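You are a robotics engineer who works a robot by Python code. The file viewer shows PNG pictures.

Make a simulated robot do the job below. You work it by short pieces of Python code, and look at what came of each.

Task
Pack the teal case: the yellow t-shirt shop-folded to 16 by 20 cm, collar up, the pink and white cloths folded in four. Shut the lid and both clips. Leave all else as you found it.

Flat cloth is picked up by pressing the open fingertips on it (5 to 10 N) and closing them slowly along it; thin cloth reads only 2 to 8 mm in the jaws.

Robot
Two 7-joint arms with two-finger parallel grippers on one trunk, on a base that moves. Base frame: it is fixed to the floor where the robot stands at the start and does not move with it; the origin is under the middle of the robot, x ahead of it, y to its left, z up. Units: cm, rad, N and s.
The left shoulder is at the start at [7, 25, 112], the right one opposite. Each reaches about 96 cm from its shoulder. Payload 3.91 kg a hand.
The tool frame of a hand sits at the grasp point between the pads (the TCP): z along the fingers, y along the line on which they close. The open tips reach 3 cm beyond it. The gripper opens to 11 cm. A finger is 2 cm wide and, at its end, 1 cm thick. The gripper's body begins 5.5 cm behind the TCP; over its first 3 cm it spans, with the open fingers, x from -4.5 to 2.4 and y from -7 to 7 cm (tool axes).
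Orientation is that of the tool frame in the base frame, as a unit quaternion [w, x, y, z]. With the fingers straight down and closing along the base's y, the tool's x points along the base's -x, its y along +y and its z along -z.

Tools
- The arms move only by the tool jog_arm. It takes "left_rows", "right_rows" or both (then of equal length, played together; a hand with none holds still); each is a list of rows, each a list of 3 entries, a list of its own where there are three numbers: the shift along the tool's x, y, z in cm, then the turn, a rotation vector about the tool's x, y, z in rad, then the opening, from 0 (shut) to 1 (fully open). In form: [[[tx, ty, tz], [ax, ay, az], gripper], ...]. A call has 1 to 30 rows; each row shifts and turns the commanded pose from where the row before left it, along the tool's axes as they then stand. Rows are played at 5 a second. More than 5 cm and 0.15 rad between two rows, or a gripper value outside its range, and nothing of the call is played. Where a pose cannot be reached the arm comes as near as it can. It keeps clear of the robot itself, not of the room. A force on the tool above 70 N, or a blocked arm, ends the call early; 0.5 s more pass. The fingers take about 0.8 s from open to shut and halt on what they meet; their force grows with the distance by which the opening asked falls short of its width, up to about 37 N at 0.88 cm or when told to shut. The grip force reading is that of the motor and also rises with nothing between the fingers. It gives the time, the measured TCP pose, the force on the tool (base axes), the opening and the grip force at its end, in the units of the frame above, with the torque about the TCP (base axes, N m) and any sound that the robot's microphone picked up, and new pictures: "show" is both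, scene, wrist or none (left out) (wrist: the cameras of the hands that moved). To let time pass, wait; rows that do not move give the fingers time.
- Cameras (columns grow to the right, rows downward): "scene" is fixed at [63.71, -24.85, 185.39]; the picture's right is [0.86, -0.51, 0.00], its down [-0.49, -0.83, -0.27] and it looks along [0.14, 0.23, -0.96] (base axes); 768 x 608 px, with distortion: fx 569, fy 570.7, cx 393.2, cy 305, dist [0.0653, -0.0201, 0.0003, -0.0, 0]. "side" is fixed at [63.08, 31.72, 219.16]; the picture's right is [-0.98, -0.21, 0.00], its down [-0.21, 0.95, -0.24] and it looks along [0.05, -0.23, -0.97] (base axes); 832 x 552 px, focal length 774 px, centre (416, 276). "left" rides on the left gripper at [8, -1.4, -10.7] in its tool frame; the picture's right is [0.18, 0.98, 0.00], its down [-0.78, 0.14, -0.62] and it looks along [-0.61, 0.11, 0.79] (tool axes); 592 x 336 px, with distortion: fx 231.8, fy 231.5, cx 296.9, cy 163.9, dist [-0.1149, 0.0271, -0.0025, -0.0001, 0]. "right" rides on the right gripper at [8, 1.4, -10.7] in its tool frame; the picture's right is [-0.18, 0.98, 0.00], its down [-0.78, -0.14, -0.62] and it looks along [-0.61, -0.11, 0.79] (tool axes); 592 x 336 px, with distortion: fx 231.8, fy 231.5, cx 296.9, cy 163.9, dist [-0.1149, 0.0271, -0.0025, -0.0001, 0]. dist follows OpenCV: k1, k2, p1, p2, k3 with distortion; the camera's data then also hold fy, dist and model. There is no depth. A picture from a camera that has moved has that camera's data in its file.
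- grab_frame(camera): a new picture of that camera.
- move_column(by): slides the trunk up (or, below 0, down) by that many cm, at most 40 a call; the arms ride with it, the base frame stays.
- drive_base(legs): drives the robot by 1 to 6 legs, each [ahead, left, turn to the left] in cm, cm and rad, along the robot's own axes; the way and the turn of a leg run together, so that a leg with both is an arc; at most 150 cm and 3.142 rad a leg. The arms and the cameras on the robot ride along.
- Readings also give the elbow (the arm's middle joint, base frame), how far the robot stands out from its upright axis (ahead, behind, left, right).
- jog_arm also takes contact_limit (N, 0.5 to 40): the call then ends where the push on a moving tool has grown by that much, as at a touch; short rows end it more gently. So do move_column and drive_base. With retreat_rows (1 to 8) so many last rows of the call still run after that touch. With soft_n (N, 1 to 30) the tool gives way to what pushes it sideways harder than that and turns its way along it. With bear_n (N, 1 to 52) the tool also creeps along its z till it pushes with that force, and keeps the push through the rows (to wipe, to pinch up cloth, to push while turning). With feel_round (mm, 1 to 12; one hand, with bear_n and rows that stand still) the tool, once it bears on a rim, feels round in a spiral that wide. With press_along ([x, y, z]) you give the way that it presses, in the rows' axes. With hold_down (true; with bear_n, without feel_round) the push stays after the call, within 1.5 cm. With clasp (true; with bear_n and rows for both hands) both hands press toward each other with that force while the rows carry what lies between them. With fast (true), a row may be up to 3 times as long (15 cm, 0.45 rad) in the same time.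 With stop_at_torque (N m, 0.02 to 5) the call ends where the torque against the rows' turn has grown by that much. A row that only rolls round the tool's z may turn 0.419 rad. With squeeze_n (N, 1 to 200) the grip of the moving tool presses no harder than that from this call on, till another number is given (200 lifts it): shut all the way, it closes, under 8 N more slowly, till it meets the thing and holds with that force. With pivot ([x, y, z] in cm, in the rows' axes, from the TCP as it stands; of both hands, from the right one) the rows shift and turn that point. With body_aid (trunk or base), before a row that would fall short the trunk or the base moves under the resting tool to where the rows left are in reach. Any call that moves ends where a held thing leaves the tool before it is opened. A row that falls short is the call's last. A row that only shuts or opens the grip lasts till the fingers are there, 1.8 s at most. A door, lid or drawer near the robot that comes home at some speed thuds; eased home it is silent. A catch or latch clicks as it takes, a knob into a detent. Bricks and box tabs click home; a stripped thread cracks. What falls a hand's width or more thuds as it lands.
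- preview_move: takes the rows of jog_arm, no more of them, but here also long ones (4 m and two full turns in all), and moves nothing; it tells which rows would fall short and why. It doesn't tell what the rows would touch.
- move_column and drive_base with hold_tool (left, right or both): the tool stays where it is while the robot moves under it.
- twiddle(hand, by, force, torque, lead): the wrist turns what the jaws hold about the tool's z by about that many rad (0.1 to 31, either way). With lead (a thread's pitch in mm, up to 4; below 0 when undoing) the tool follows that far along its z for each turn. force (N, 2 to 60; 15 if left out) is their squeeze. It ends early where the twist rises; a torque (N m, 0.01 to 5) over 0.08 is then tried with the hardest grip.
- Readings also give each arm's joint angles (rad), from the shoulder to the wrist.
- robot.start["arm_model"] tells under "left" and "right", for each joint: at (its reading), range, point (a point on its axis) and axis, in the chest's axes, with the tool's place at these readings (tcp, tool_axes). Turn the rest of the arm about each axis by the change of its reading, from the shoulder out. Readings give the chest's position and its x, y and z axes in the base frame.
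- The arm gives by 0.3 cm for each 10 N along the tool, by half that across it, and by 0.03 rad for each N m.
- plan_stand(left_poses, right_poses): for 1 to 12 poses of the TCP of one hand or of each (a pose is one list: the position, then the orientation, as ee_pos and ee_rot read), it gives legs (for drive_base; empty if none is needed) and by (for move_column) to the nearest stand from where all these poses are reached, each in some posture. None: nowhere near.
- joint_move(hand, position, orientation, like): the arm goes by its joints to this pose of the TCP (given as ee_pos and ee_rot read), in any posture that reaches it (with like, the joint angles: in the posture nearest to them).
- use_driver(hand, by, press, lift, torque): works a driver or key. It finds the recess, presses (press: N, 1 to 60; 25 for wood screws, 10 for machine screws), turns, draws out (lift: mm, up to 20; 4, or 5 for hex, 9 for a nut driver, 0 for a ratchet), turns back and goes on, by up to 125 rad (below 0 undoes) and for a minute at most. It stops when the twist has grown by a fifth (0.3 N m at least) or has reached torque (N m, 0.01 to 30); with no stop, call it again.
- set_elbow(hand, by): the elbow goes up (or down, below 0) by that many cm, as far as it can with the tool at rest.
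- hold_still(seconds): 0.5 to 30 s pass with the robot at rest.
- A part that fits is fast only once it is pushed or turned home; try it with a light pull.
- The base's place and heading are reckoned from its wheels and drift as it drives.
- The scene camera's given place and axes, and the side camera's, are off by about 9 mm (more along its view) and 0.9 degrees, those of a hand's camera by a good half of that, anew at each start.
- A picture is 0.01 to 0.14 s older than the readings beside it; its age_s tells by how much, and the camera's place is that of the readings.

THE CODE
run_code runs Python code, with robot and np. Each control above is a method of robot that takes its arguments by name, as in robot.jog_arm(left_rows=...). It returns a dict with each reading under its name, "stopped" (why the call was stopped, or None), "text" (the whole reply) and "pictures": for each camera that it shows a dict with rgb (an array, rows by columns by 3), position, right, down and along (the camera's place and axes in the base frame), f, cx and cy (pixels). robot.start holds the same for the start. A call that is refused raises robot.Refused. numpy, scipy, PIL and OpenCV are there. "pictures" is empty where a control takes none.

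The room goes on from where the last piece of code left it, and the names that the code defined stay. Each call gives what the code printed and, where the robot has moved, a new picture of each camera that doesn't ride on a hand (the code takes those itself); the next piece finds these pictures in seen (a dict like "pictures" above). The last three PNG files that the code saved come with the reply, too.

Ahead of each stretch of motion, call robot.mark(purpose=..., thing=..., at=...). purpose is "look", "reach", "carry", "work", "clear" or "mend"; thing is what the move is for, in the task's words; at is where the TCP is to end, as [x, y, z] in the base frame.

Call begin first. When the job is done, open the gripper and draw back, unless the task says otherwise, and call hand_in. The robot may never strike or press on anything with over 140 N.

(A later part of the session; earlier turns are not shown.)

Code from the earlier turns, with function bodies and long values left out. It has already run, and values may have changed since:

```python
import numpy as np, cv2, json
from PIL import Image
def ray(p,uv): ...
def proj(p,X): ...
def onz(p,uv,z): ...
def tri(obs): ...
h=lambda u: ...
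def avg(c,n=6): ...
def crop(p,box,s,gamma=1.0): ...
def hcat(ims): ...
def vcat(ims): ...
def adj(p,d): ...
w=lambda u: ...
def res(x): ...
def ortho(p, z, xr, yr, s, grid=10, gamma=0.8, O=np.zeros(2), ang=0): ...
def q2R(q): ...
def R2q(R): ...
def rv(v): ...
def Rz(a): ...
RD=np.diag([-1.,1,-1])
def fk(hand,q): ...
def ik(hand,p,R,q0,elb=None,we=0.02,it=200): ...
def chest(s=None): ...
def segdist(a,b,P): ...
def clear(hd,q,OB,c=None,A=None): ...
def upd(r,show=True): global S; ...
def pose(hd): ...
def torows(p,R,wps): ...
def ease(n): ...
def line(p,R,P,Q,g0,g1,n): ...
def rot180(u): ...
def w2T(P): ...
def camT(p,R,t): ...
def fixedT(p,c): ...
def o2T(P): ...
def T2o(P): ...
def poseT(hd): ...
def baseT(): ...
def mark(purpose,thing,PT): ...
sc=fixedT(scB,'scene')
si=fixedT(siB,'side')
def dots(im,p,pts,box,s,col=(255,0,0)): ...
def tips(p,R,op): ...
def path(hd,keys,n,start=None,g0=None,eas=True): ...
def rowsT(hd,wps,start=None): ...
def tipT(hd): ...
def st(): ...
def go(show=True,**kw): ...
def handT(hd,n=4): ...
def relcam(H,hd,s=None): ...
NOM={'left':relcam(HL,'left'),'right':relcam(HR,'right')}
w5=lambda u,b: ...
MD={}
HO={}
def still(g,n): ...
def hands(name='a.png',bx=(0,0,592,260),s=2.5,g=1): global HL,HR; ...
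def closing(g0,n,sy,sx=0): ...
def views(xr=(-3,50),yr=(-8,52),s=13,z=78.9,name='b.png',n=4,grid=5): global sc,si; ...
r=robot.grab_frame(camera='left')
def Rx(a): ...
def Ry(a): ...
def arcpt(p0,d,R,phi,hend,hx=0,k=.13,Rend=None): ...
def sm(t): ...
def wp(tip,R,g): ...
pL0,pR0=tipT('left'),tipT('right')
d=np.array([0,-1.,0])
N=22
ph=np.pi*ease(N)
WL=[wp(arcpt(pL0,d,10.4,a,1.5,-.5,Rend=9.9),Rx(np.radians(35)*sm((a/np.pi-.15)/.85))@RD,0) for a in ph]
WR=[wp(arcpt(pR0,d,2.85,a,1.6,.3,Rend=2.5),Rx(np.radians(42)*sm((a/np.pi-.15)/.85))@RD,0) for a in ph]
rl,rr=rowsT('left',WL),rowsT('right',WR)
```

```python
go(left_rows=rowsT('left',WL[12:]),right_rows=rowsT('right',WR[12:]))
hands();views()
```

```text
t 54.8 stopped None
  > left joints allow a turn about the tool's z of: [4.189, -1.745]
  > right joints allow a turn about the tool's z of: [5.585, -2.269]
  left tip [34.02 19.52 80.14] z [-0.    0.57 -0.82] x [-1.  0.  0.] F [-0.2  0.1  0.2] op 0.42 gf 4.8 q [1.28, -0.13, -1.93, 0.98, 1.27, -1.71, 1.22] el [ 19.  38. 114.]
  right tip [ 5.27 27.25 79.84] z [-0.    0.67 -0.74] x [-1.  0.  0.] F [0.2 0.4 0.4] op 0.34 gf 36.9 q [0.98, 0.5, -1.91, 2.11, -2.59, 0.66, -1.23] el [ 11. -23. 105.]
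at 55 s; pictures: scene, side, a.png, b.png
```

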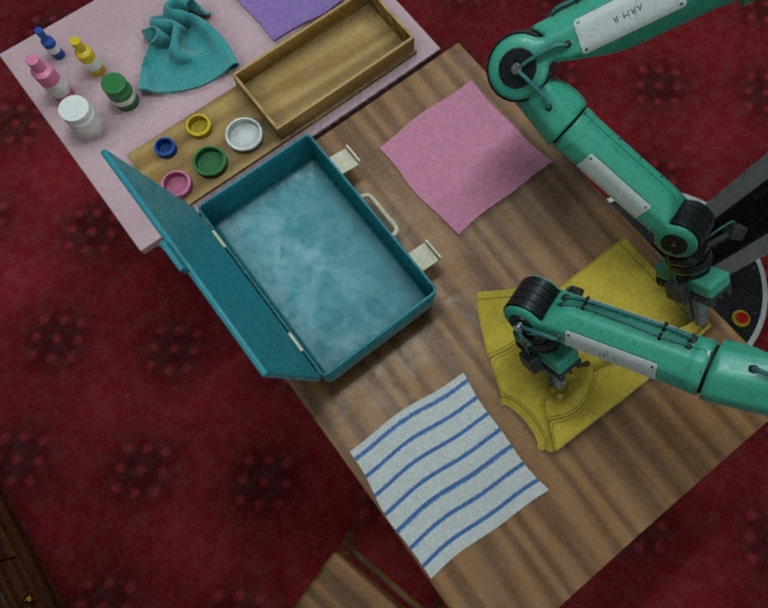

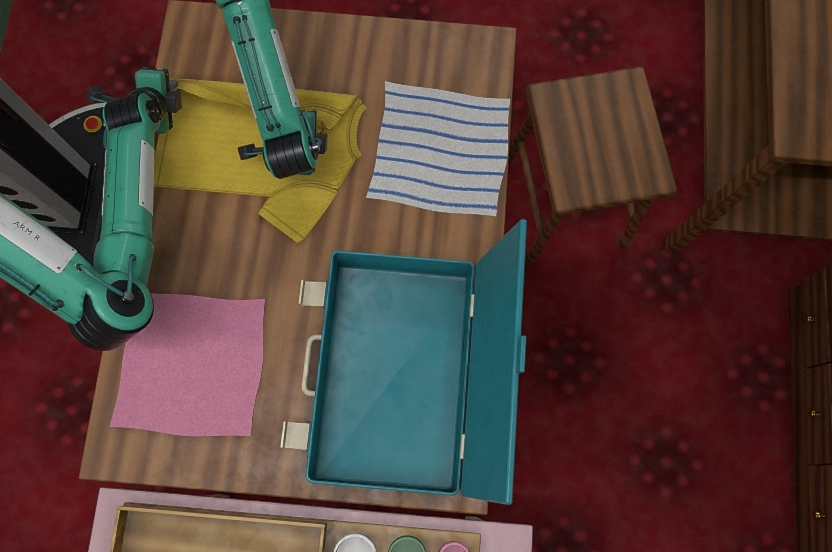

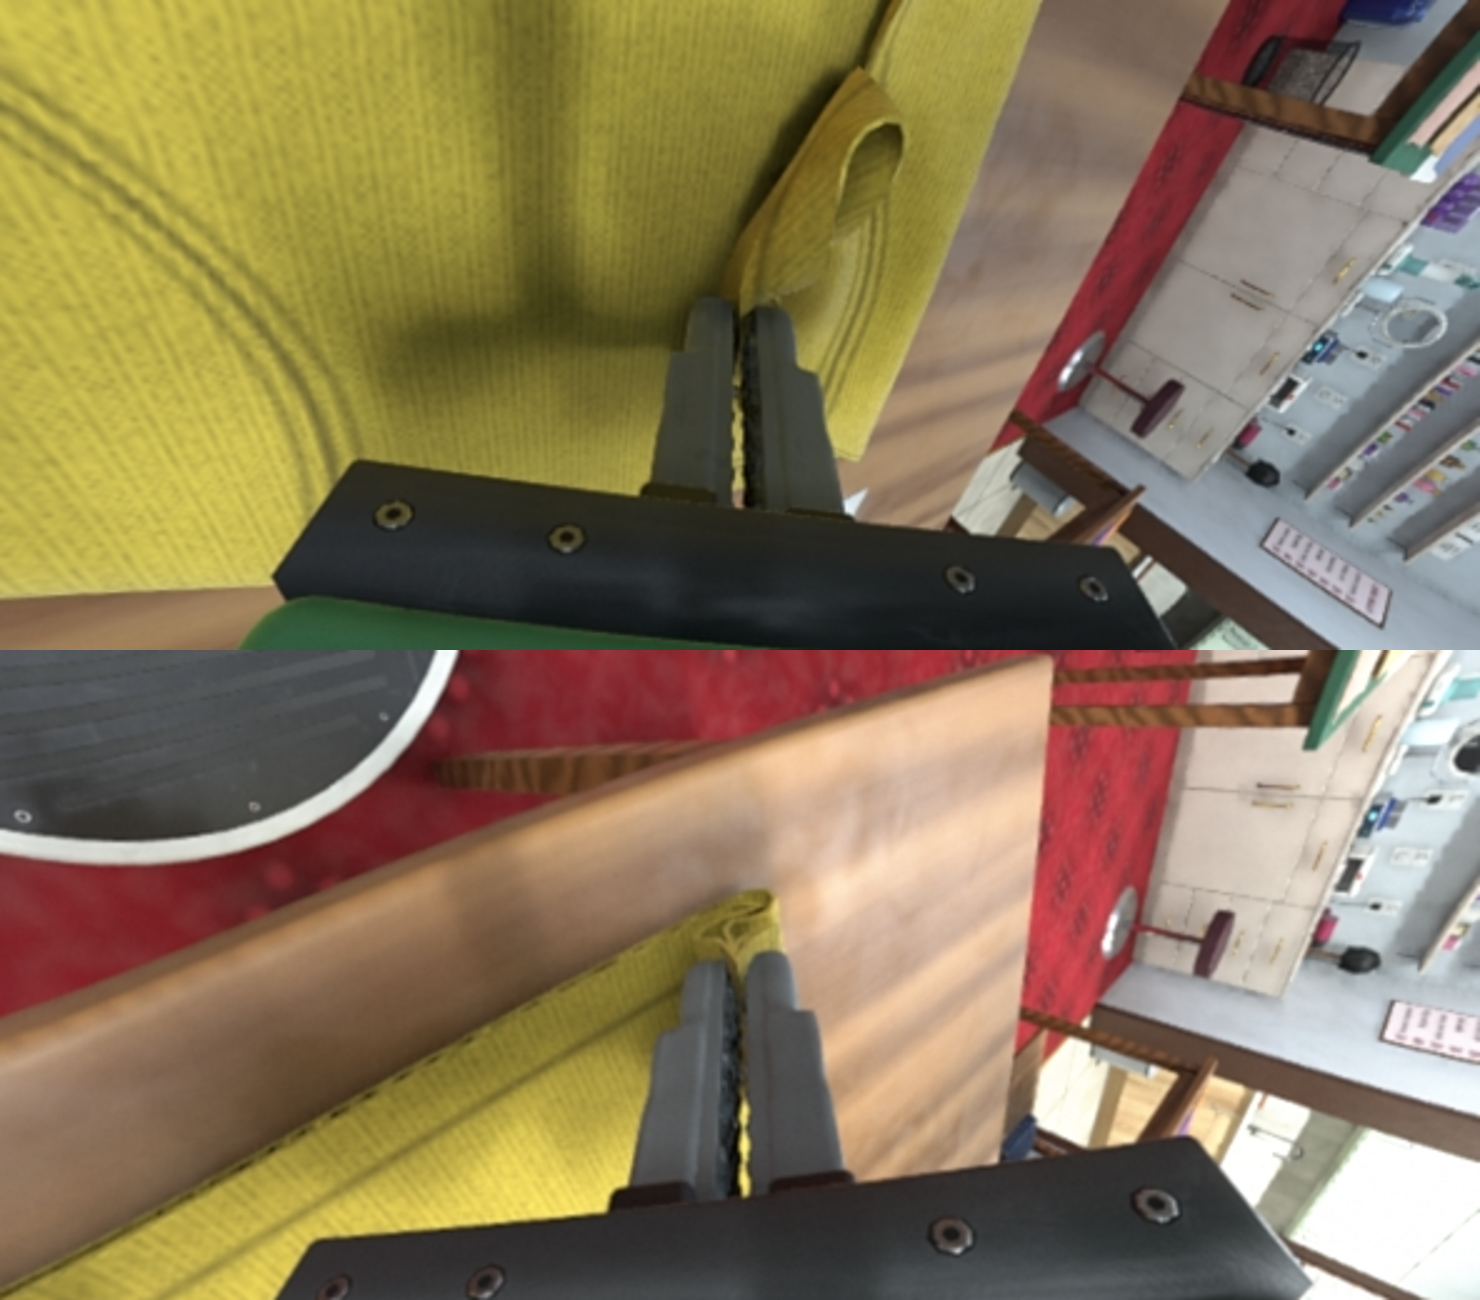

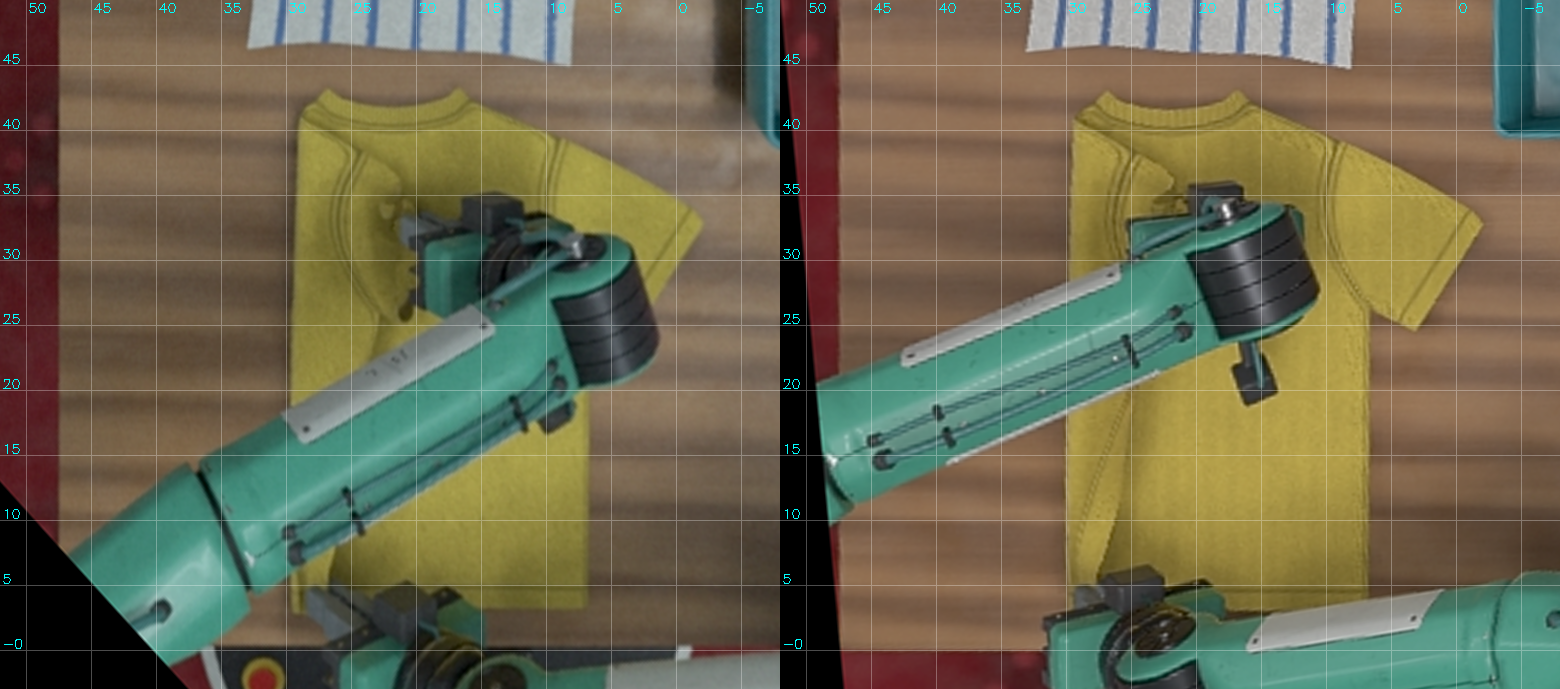

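```python
pL,RL=tipT('left'),poseT('left')[1];pR,RR=tipT('right'),poseT('right')[1]
wl=path('left',[(.3,pL+[0,-.2,.2],RL,1.8),(.7,pL+[0,-2.6,.4],RL,1.8),(1,pL+[0,-5.5,2],RL,2.0)],9,eas=False)
wr=path('right',[(.3,pR+[0,-.2,.25],RR,1.7),(.7,pR+[0,-2.6,.35],RR,1.7),(1,pR+[0,-5.5,2],RR,2.0)],9,eas=False)
for W_,g in((wl,1.8),(wr,1.7)):
    for i in range(6): W_[i]=(W_[i][0],W_[i][1],(1.0 if i==0 else g)/11)
    for i in range(6,9): W_[i]=(W_[i][0],W_[i][1],(2.4 if W_ is wl else 2.05)/11)
mark('clear','yellow t-shirt: let go of the left flap',wl[-1][0])
go(left_rows=rowsT('left',wl),right_rows=rowsT('right',wr))
hands();views()
```

```text
t 57.0 stopped None
  > left joints allow a turn about the tool's z of: [4.189, -1.92]
  > right joints allow a turn about the tool's z of: [5.76, -2.094]
  left tip [33.94 13.93 82.03] z [-0.    0.57 -0.82] x [-1. -0.  0.] F [-0.2 -0.1  0.4] op 2.41 gf 0.0 q [1.28, -0.28, -1.92, 0.81, 1.31, -1.74, 1.18] el [ 18.  32. 114.]
  right tip [ 5.21 21.77 81.86] z [ 0.01  0.67 -0.75] x [-1.    0.01 -0.  ] F [0.5 0.1 0.2] op 2.04 gf 0.0 q [1.05, 0.65, -1.96, 2.22, -2.57, 0.61, -1.26] el [ 10. -28. 109.]
at 57 s; pictures: scene, side, a.png, b.png
```

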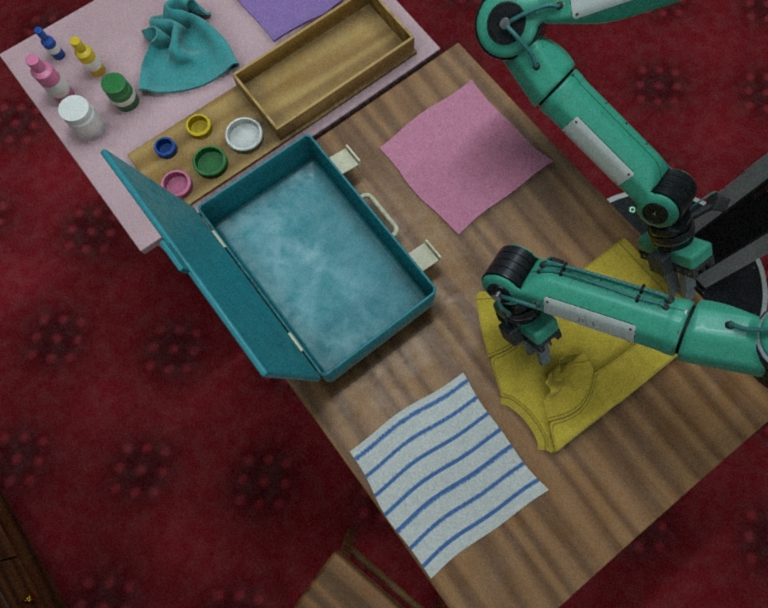

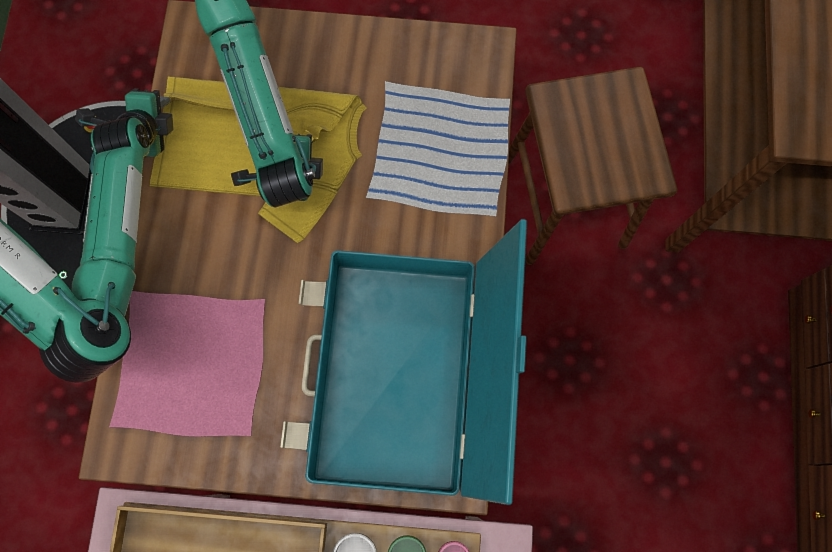

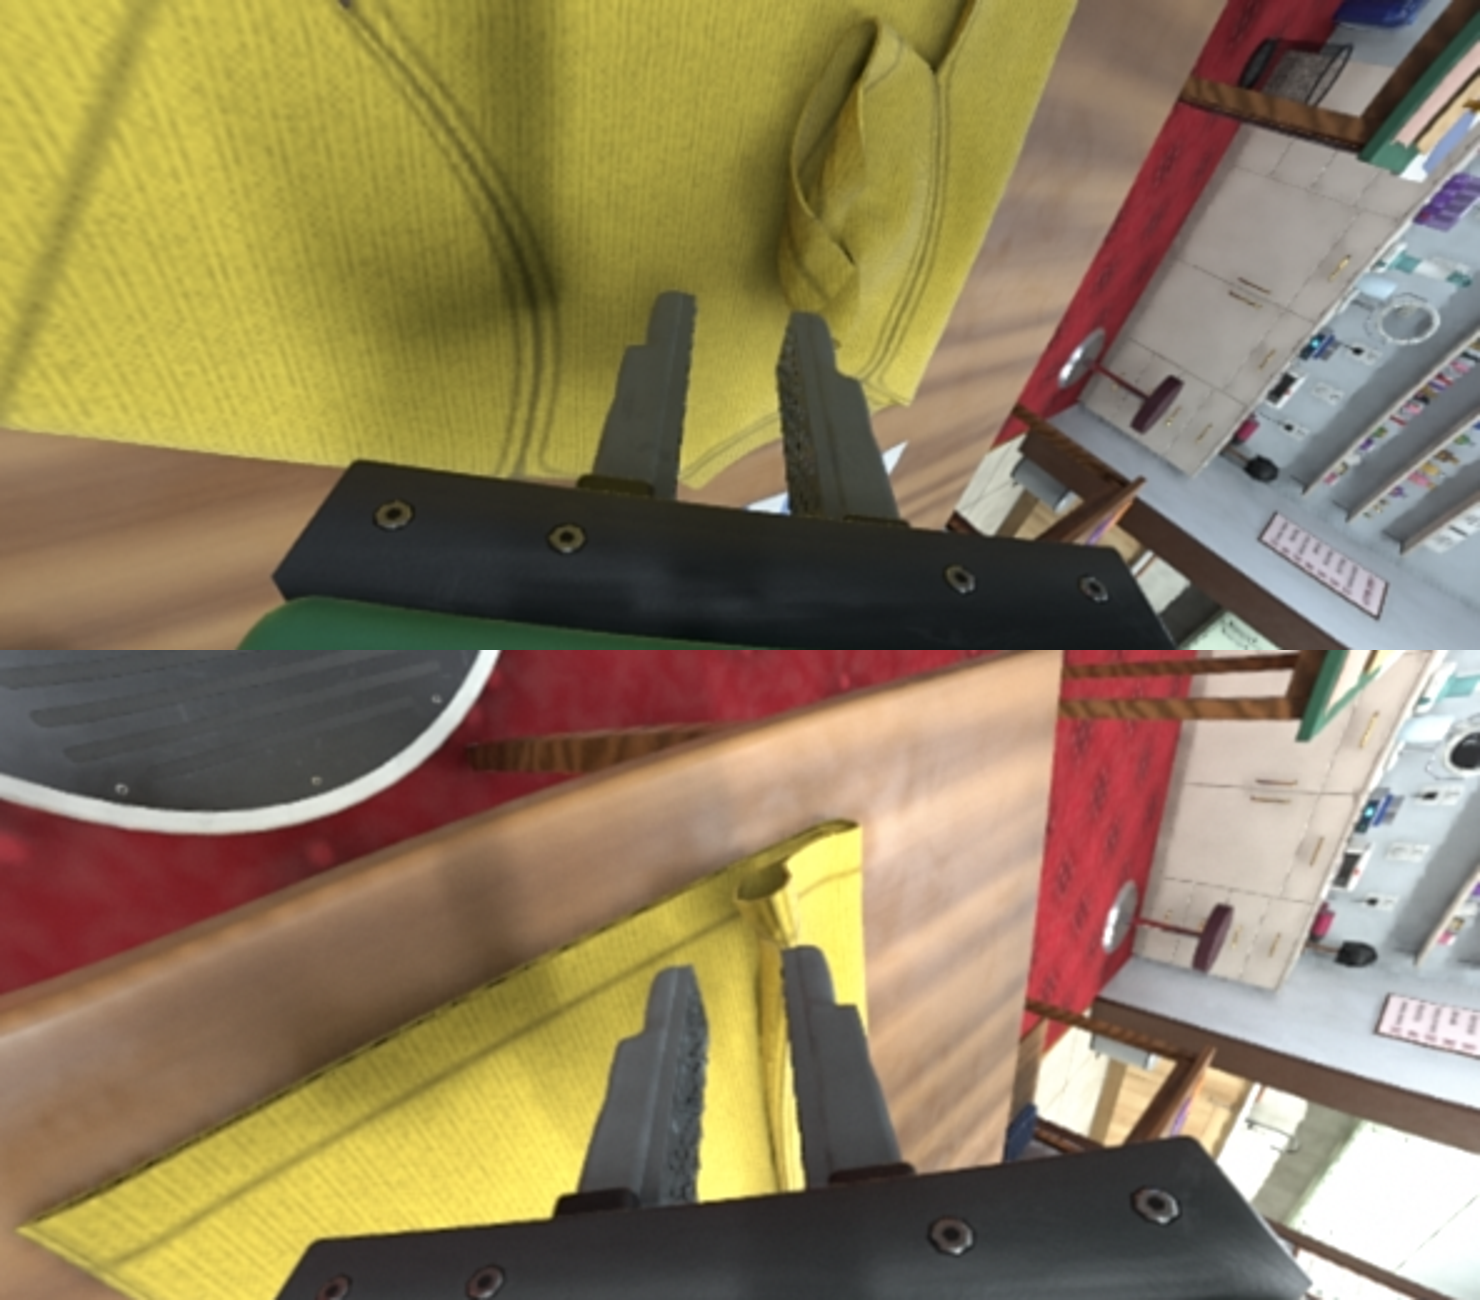

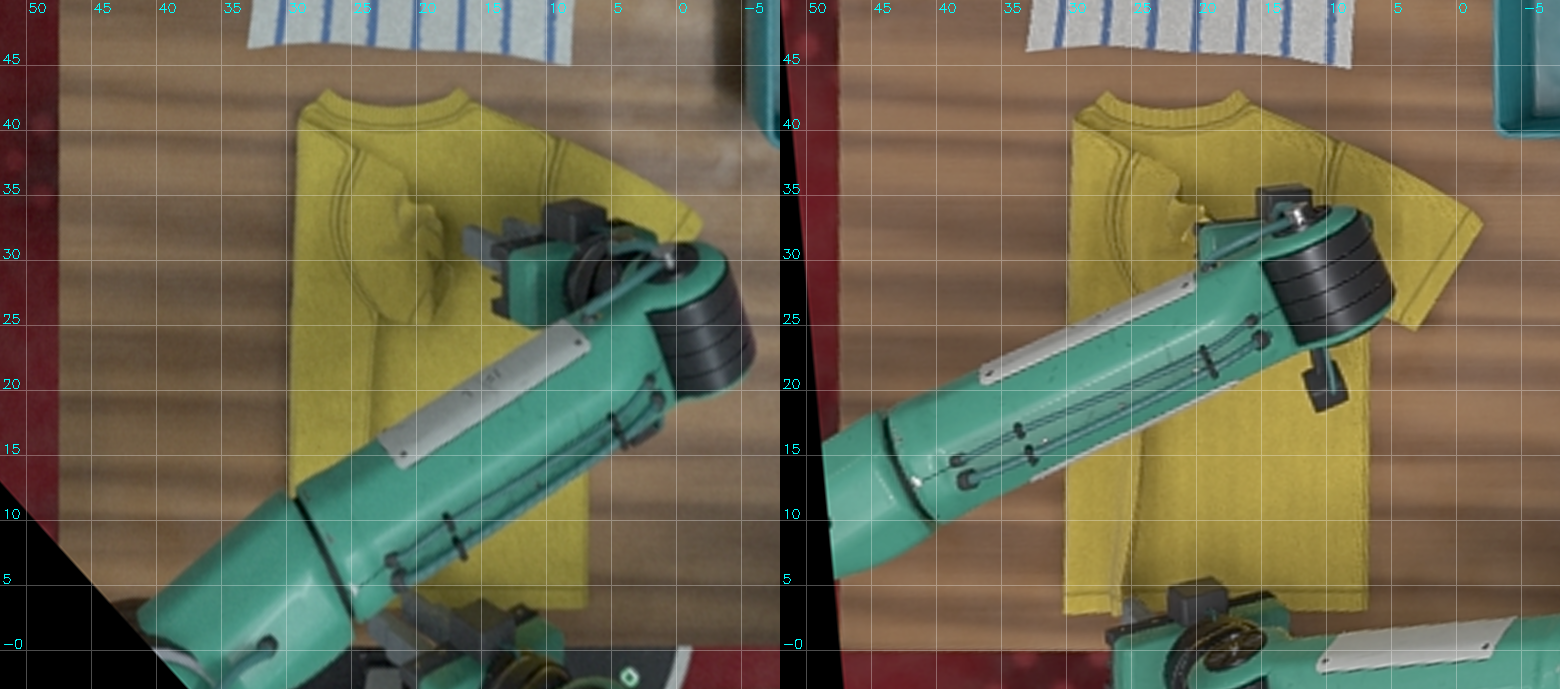

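```python
HL,HR=handT('left',8),handT('right',8);sc=fixedT(avg('scene',12),'scene');si=fixedT(avg('side',12),'side')
def enh(im,lo=2,hi=99.5):
    a=np.array(im).astype(float);l,u=np.percentile(a.mean(2),[lo,hi]);g=a.mean(2,keepdims=True)
    return Image.fromarray(np.clip(a*0.35+0.65*(g-l)/(u-l)*255,0,255).astype(np.uint8))
vcat([hcat([enh(crop(HL,(280,0,420,170),5)),enh(crop(HR,(260,50,400,220),5))]),hcat([enh(crop(sc,(515,335,615,435),7)),enh(crop(si,(150,65,250,165),7))])]).save('a.png')
def handC(hd,n=4):
    p,R=poseT(hd);cm=adj(NOM[hd],MD[hd]);q=camT(cm,R,p+HO[hd]);q['rgb']=avg(hd,n)['rgb'];return q
CL,CR=handC('left'),handC('right')
hcat([ortho(CL,79,(18,46),(8,36),25,2),ortho(CR,79,(-2,26),(4,32),25,2)]).save('b.png')
```

```text
at 57 s; pictures: a.png, b.png
```

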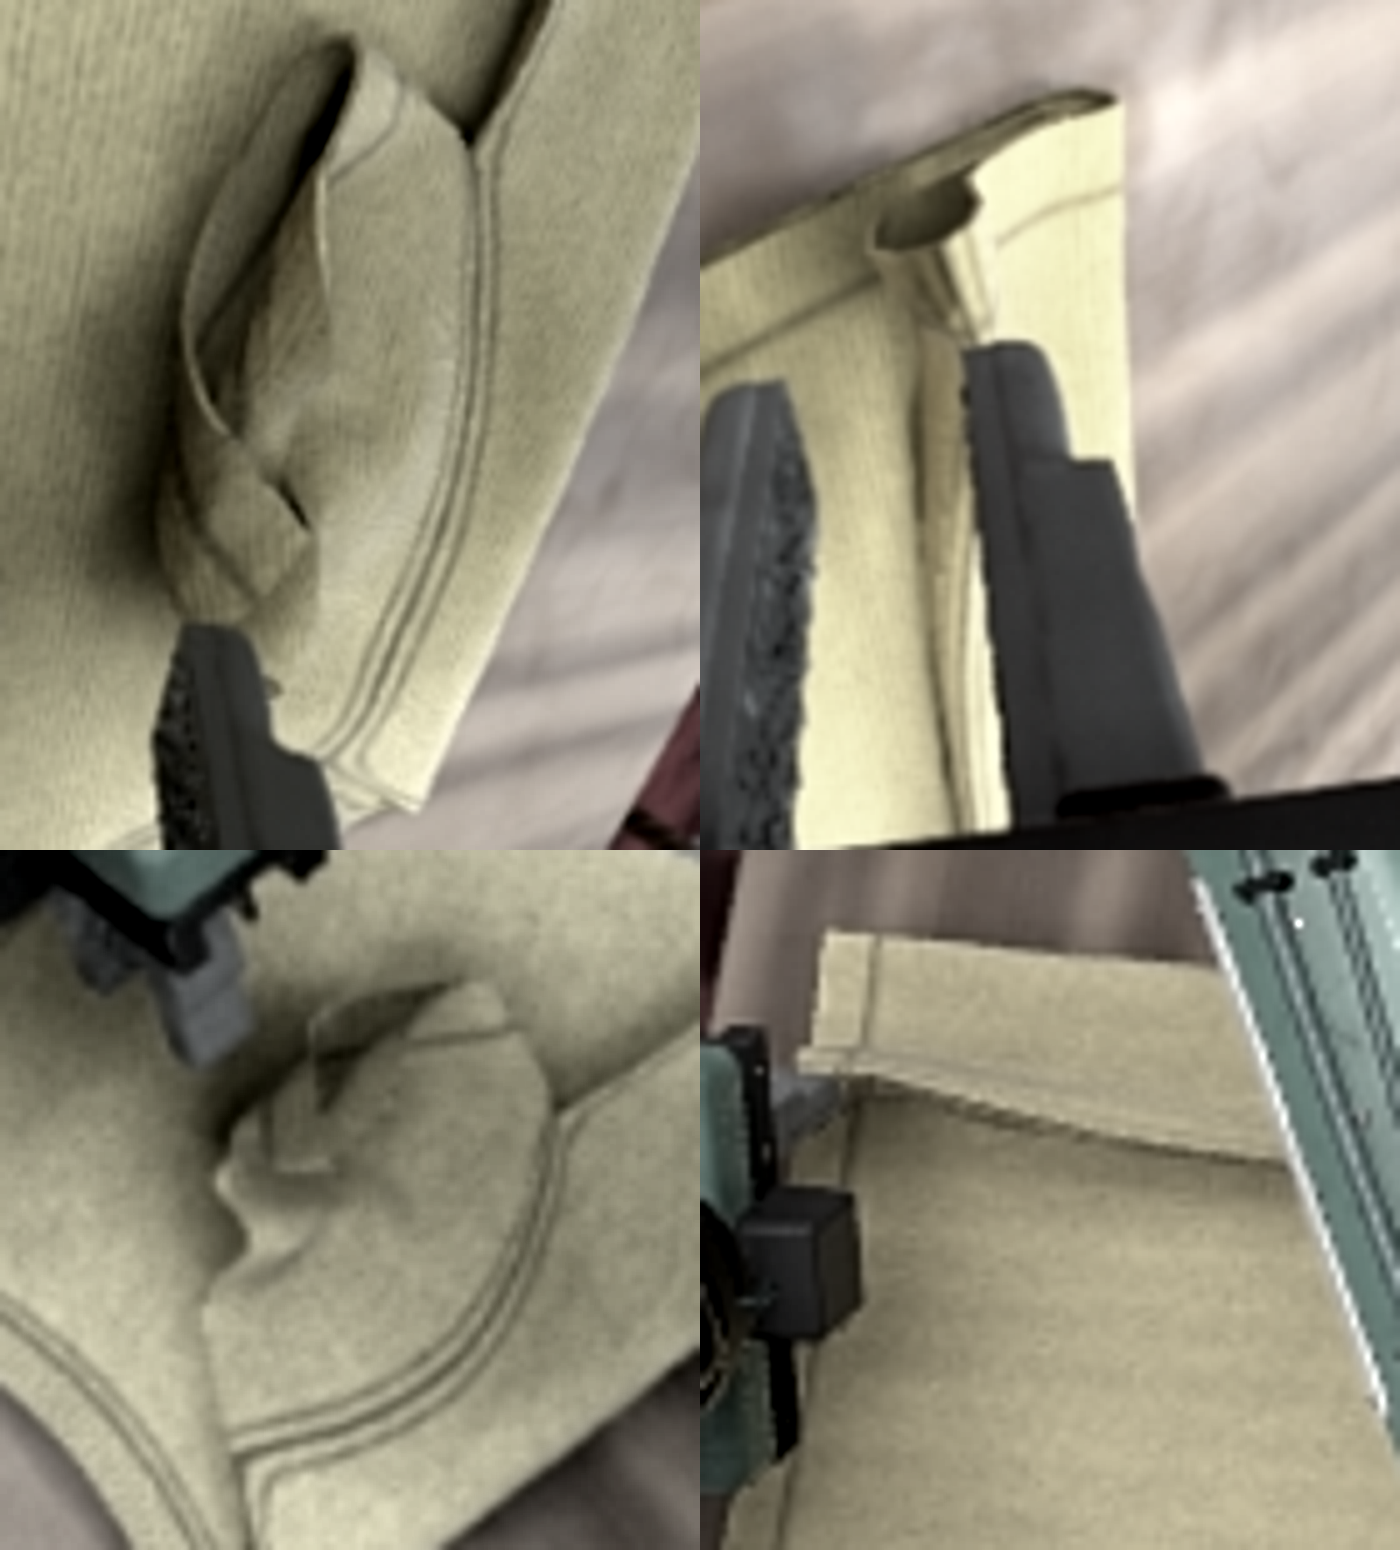

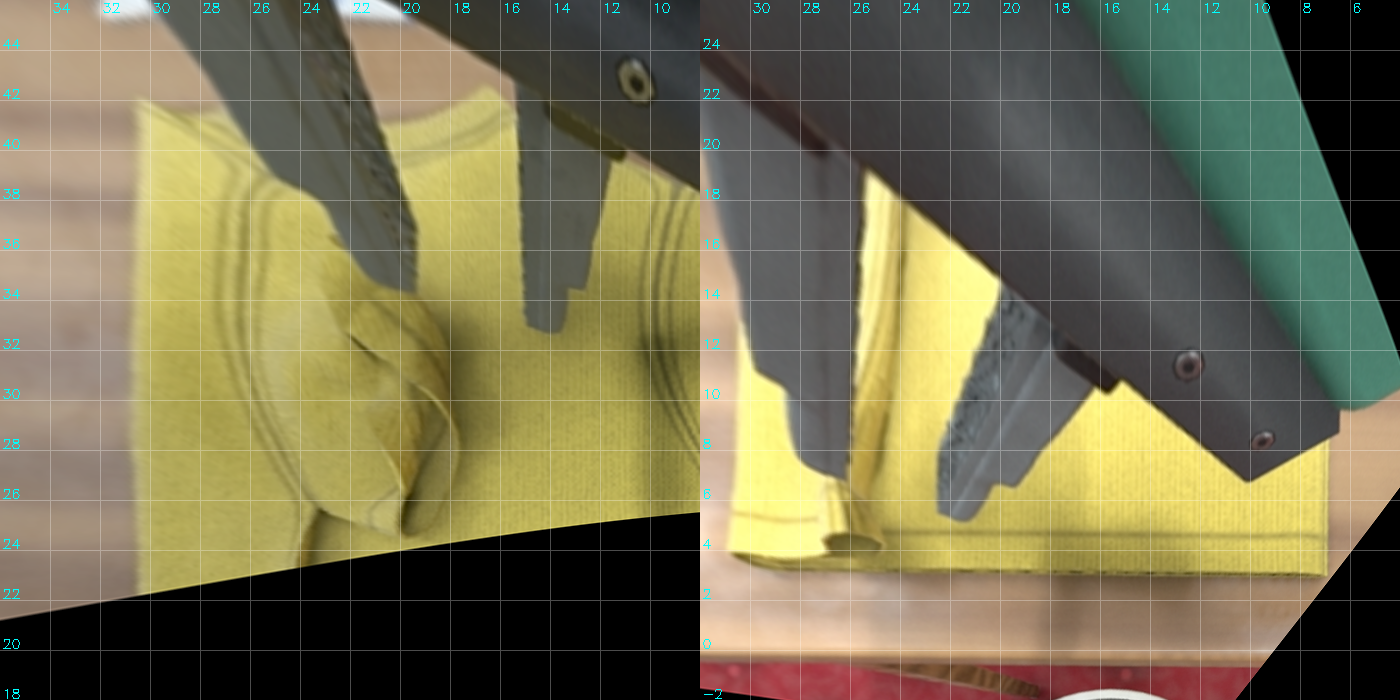

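```python
RP=Rx(np.radians(-3))@RD
wl=path('left',[(.45,(34.2,19.5,83.6),Rx(.25)@RD,.9),(.8,(34.3,24.2,81.8),RP,0),(1,(34.3,24.3,79.7),RP,0)],11)
wr=path('right',[(.45,(5,25.5,82.6),Rx(.3)@RD,.9),(.8,(5,28.3,81.3),RP,0),(1,(5,28.4,79.3),RP,0)],11)
mark('work','yellow t-shirt: smooth the left flap',wl[-1][0])
go(left_rows=rowsT('left',wl),right_rows=rowsT('right',wr))
go(left_rows=still(0,5),right_rows=still(0,5),bear_n=3)
hands(bx=(150,20,450,200),s=4)
```

```text
t 60.3 stopped None
  > left joints allow a turn about the tool's z of: [4.014, -1.92]
  > right joints allow a turn about the tool's z of: [4.712, -1.92]
  left tip [34.45 24.3  79.79] z [ 0.   -0.04 -1.  ] x [-1.  0. -0.] F [-0.2  0.1  0.2] op 0.0 gf 28.8 q [1.24, 0.35, -1.72, 1.43, 1.31, -1.23, 1.14] el [ 18.  57. 113.]
  right tip [ 4.98 28.39 79.38] z [-0.01 -0.06 -1.  ] x [-1.   -0.    0.01] F [ 0.2 -0.1  0. ] op 0.0 gf 28.1 q [1.21, 0.0, -1.97, 1.9, -2.03, 1.38, -1.13] el [ 19.  -3. 111.]
t 61.8 stopped None
  > left joints allow a turn about the tool's z of: [4.014, -1.92]
  > right joints allow a turn about the tool's z of: [4.712, -1.92]
  left tip [34.45 24.33 79.18] z [ 0.   -0.04 -1.  ] x [-1.  0. -0.] F [-0.3  0.1  0.4] op 0.0 gf 28.9 q [1.24, 0.35, -1.72, 1.42, 1.3, -1.23, 1.14] el [ 18.  56. 113.]
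  right tip [ 4.99 28.35 78.9 ] z [-0.01 -0.06 -1.  ] x [-1.   -0.    0.01] F [ 0.2 -0.5  0.7] op 0.0 gf 28.4 q [1.2, 0.0, -1.98, 1.89, -2.04, 1.38, -1.13] el [ 19.  -3. 111.]
at 62 s; pictures: scene, side, a.png
```

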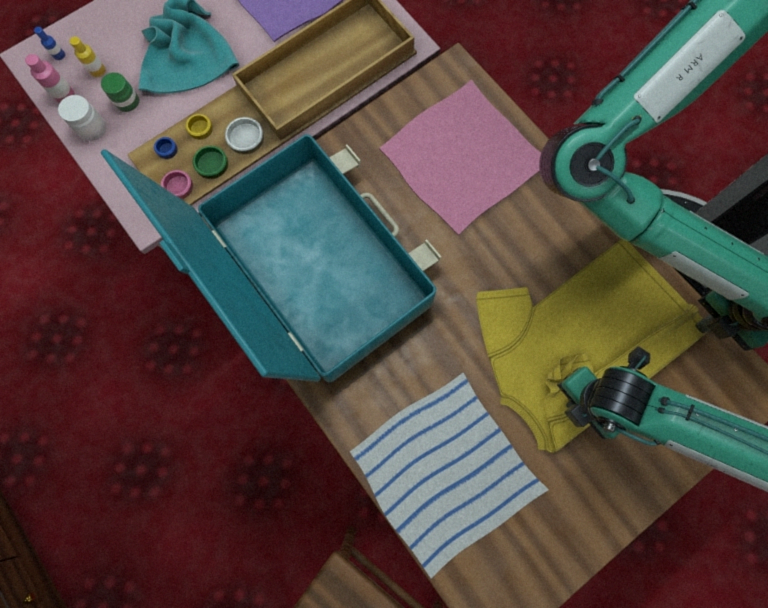

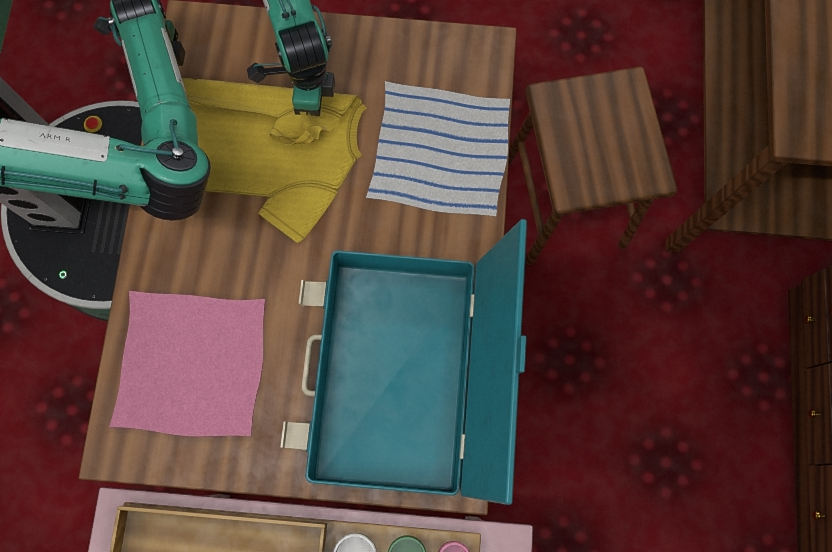

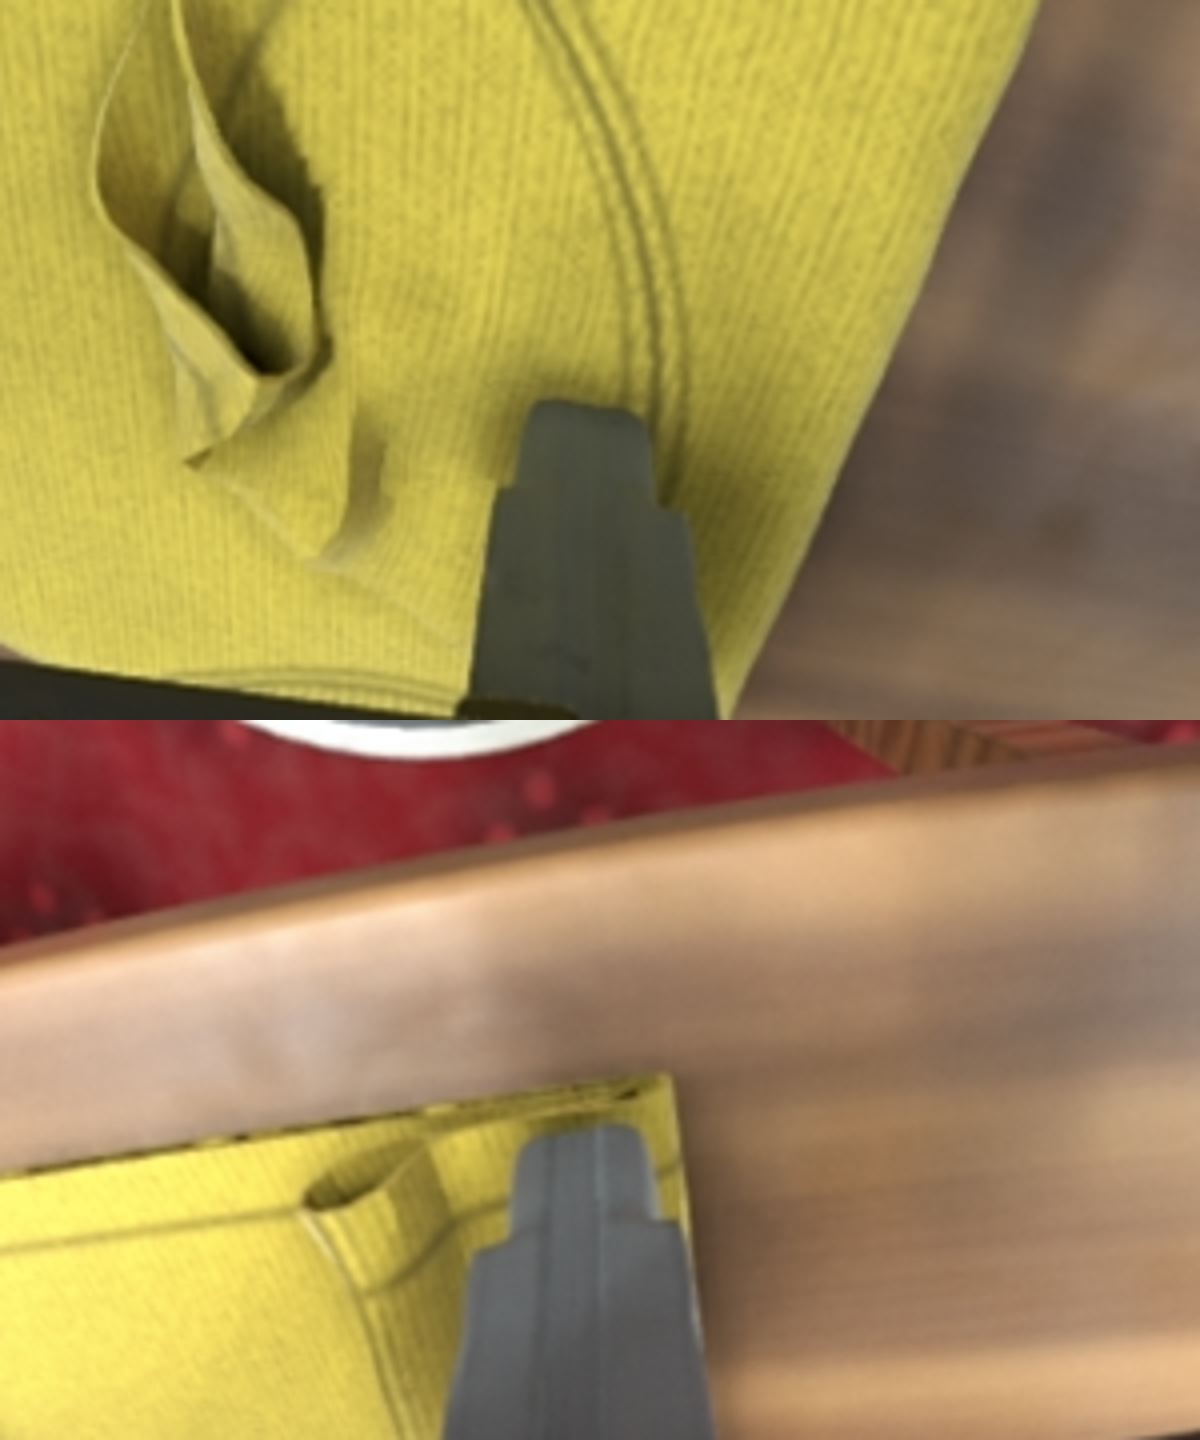

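```python
def opening_rows(g1,n,sgn,pre=4):
    rows=still(0,pre-1)+[[[0,sgn*g1/2/n*.6,0],[0,0,0],0]]
    for i in range(n): rows.append([[0,sgn*g1/2/n*(1 if i<n-1 else .4),0],[0,0,0],g1*(i+1)/n/11])
    return rows
go(left_rows=opening_rows(10,10,-1),right_rows=opening_rows(5.5,10,-1),bear_n=3)
hands(bx=(100,20,500,200),s=3.5);views()
```

```text
t 64.9 stopped None
  > left joints allow a turn about the tool's z of: [4.189, -1.92]
  > right joints allow a turn about the tool's z of: [4.887, -2.094]
  left tip [34.41 19.33 79.05] z [ 0.   -0.04 -1.  ] x [-1.  0. -0.] F [-0.9  0.9  3.2] op 10.0 gf 0.0 q [1.22, 0.23, -1.71, 1.34, 1.29, -1.25, 1.17] el [ 19.  52. 112.]
  right tip [ 5.02 25.49 78.44] z [-0.01 -0.05 -1.  ] x [-1.   -0.    0.01] F [0.5 0.6 1.3] op 5.49 gf 0.0 q [1.21, 0.07, -2.0, 1.95, -2.06, 1.36, -1.13] el [ 19.  -6. 111.]
at 65 s; pictures: scene, side, a.png, b.png
```

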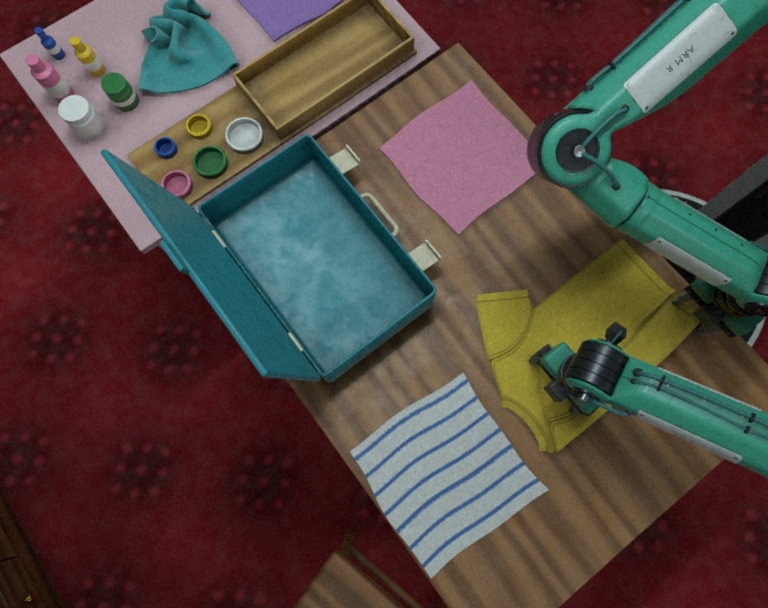

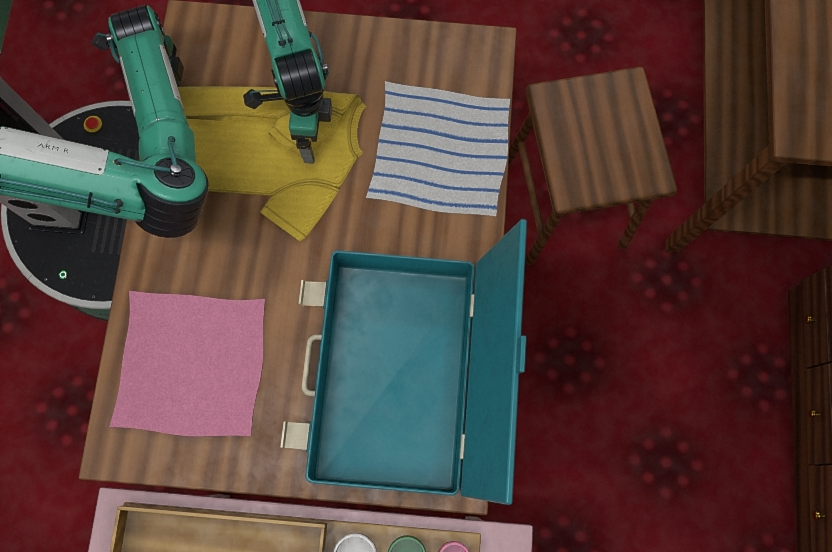

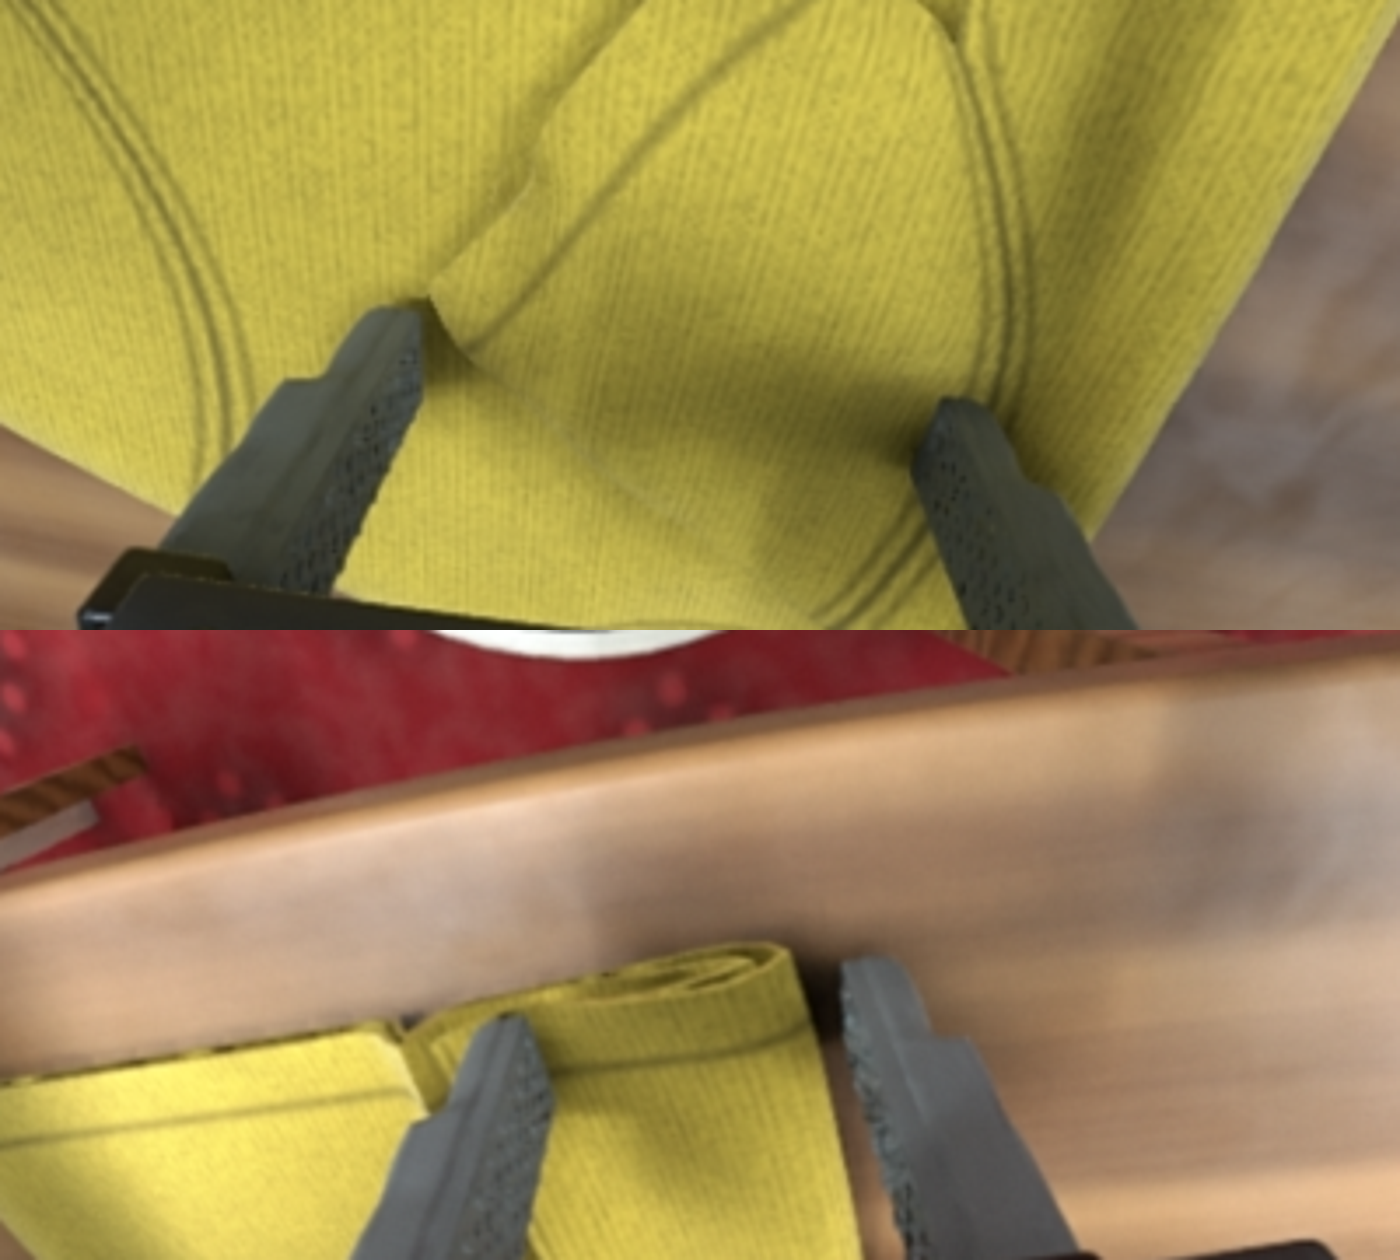

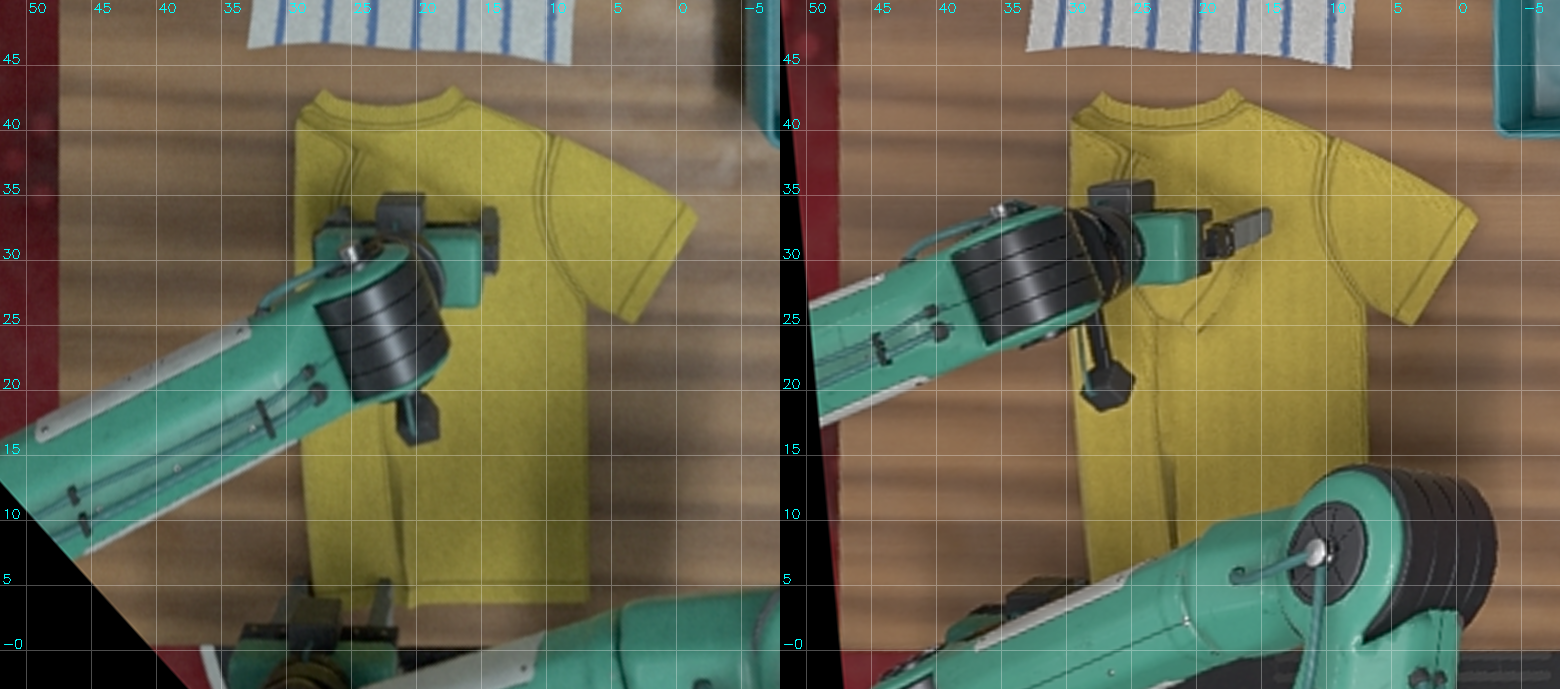

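```python
mark('mend','yellow t-shirt: draw the hem fold straight',(5,27.5,81.4))
go(right_rows=[[[0,s,0],[0,0,0],5.5/11] for s in(.15,.4,.5,.5,.35,.15)],bear_n=2.5)
hands(bx=(100,20,500,200),s=3.5);views()
```

```text
t 66.5 stopped None
  > right joints allow a turn about the tool's z of: [4.887, -2.094]
  left tip [34.4  19.29 79.08] z [ 0.   -0.04 -1.  ] x [-1.  0. -0.] F [0.3 0.7 2.4] op 10.0 gf 0.2 q [1.22, 0.23, -1.71, 1.34, 1.29, -1.25, 1.17] el [ 19.  52. 112.]
  right tip [ 4.98 27.56 78.33] z [-0.01 -0.06 -1.  ] x [-1.   -0.    0.01] F [ 0.1 -0.7  2.6] op 5.49 gf 0.6 q [1.2, 0.02, -1.99, 1.9, -2.05, 1.37, -1.13] el [ 19.  -4. 111.]
at 67 s; pictures: scene, side, a.png, b.png
```

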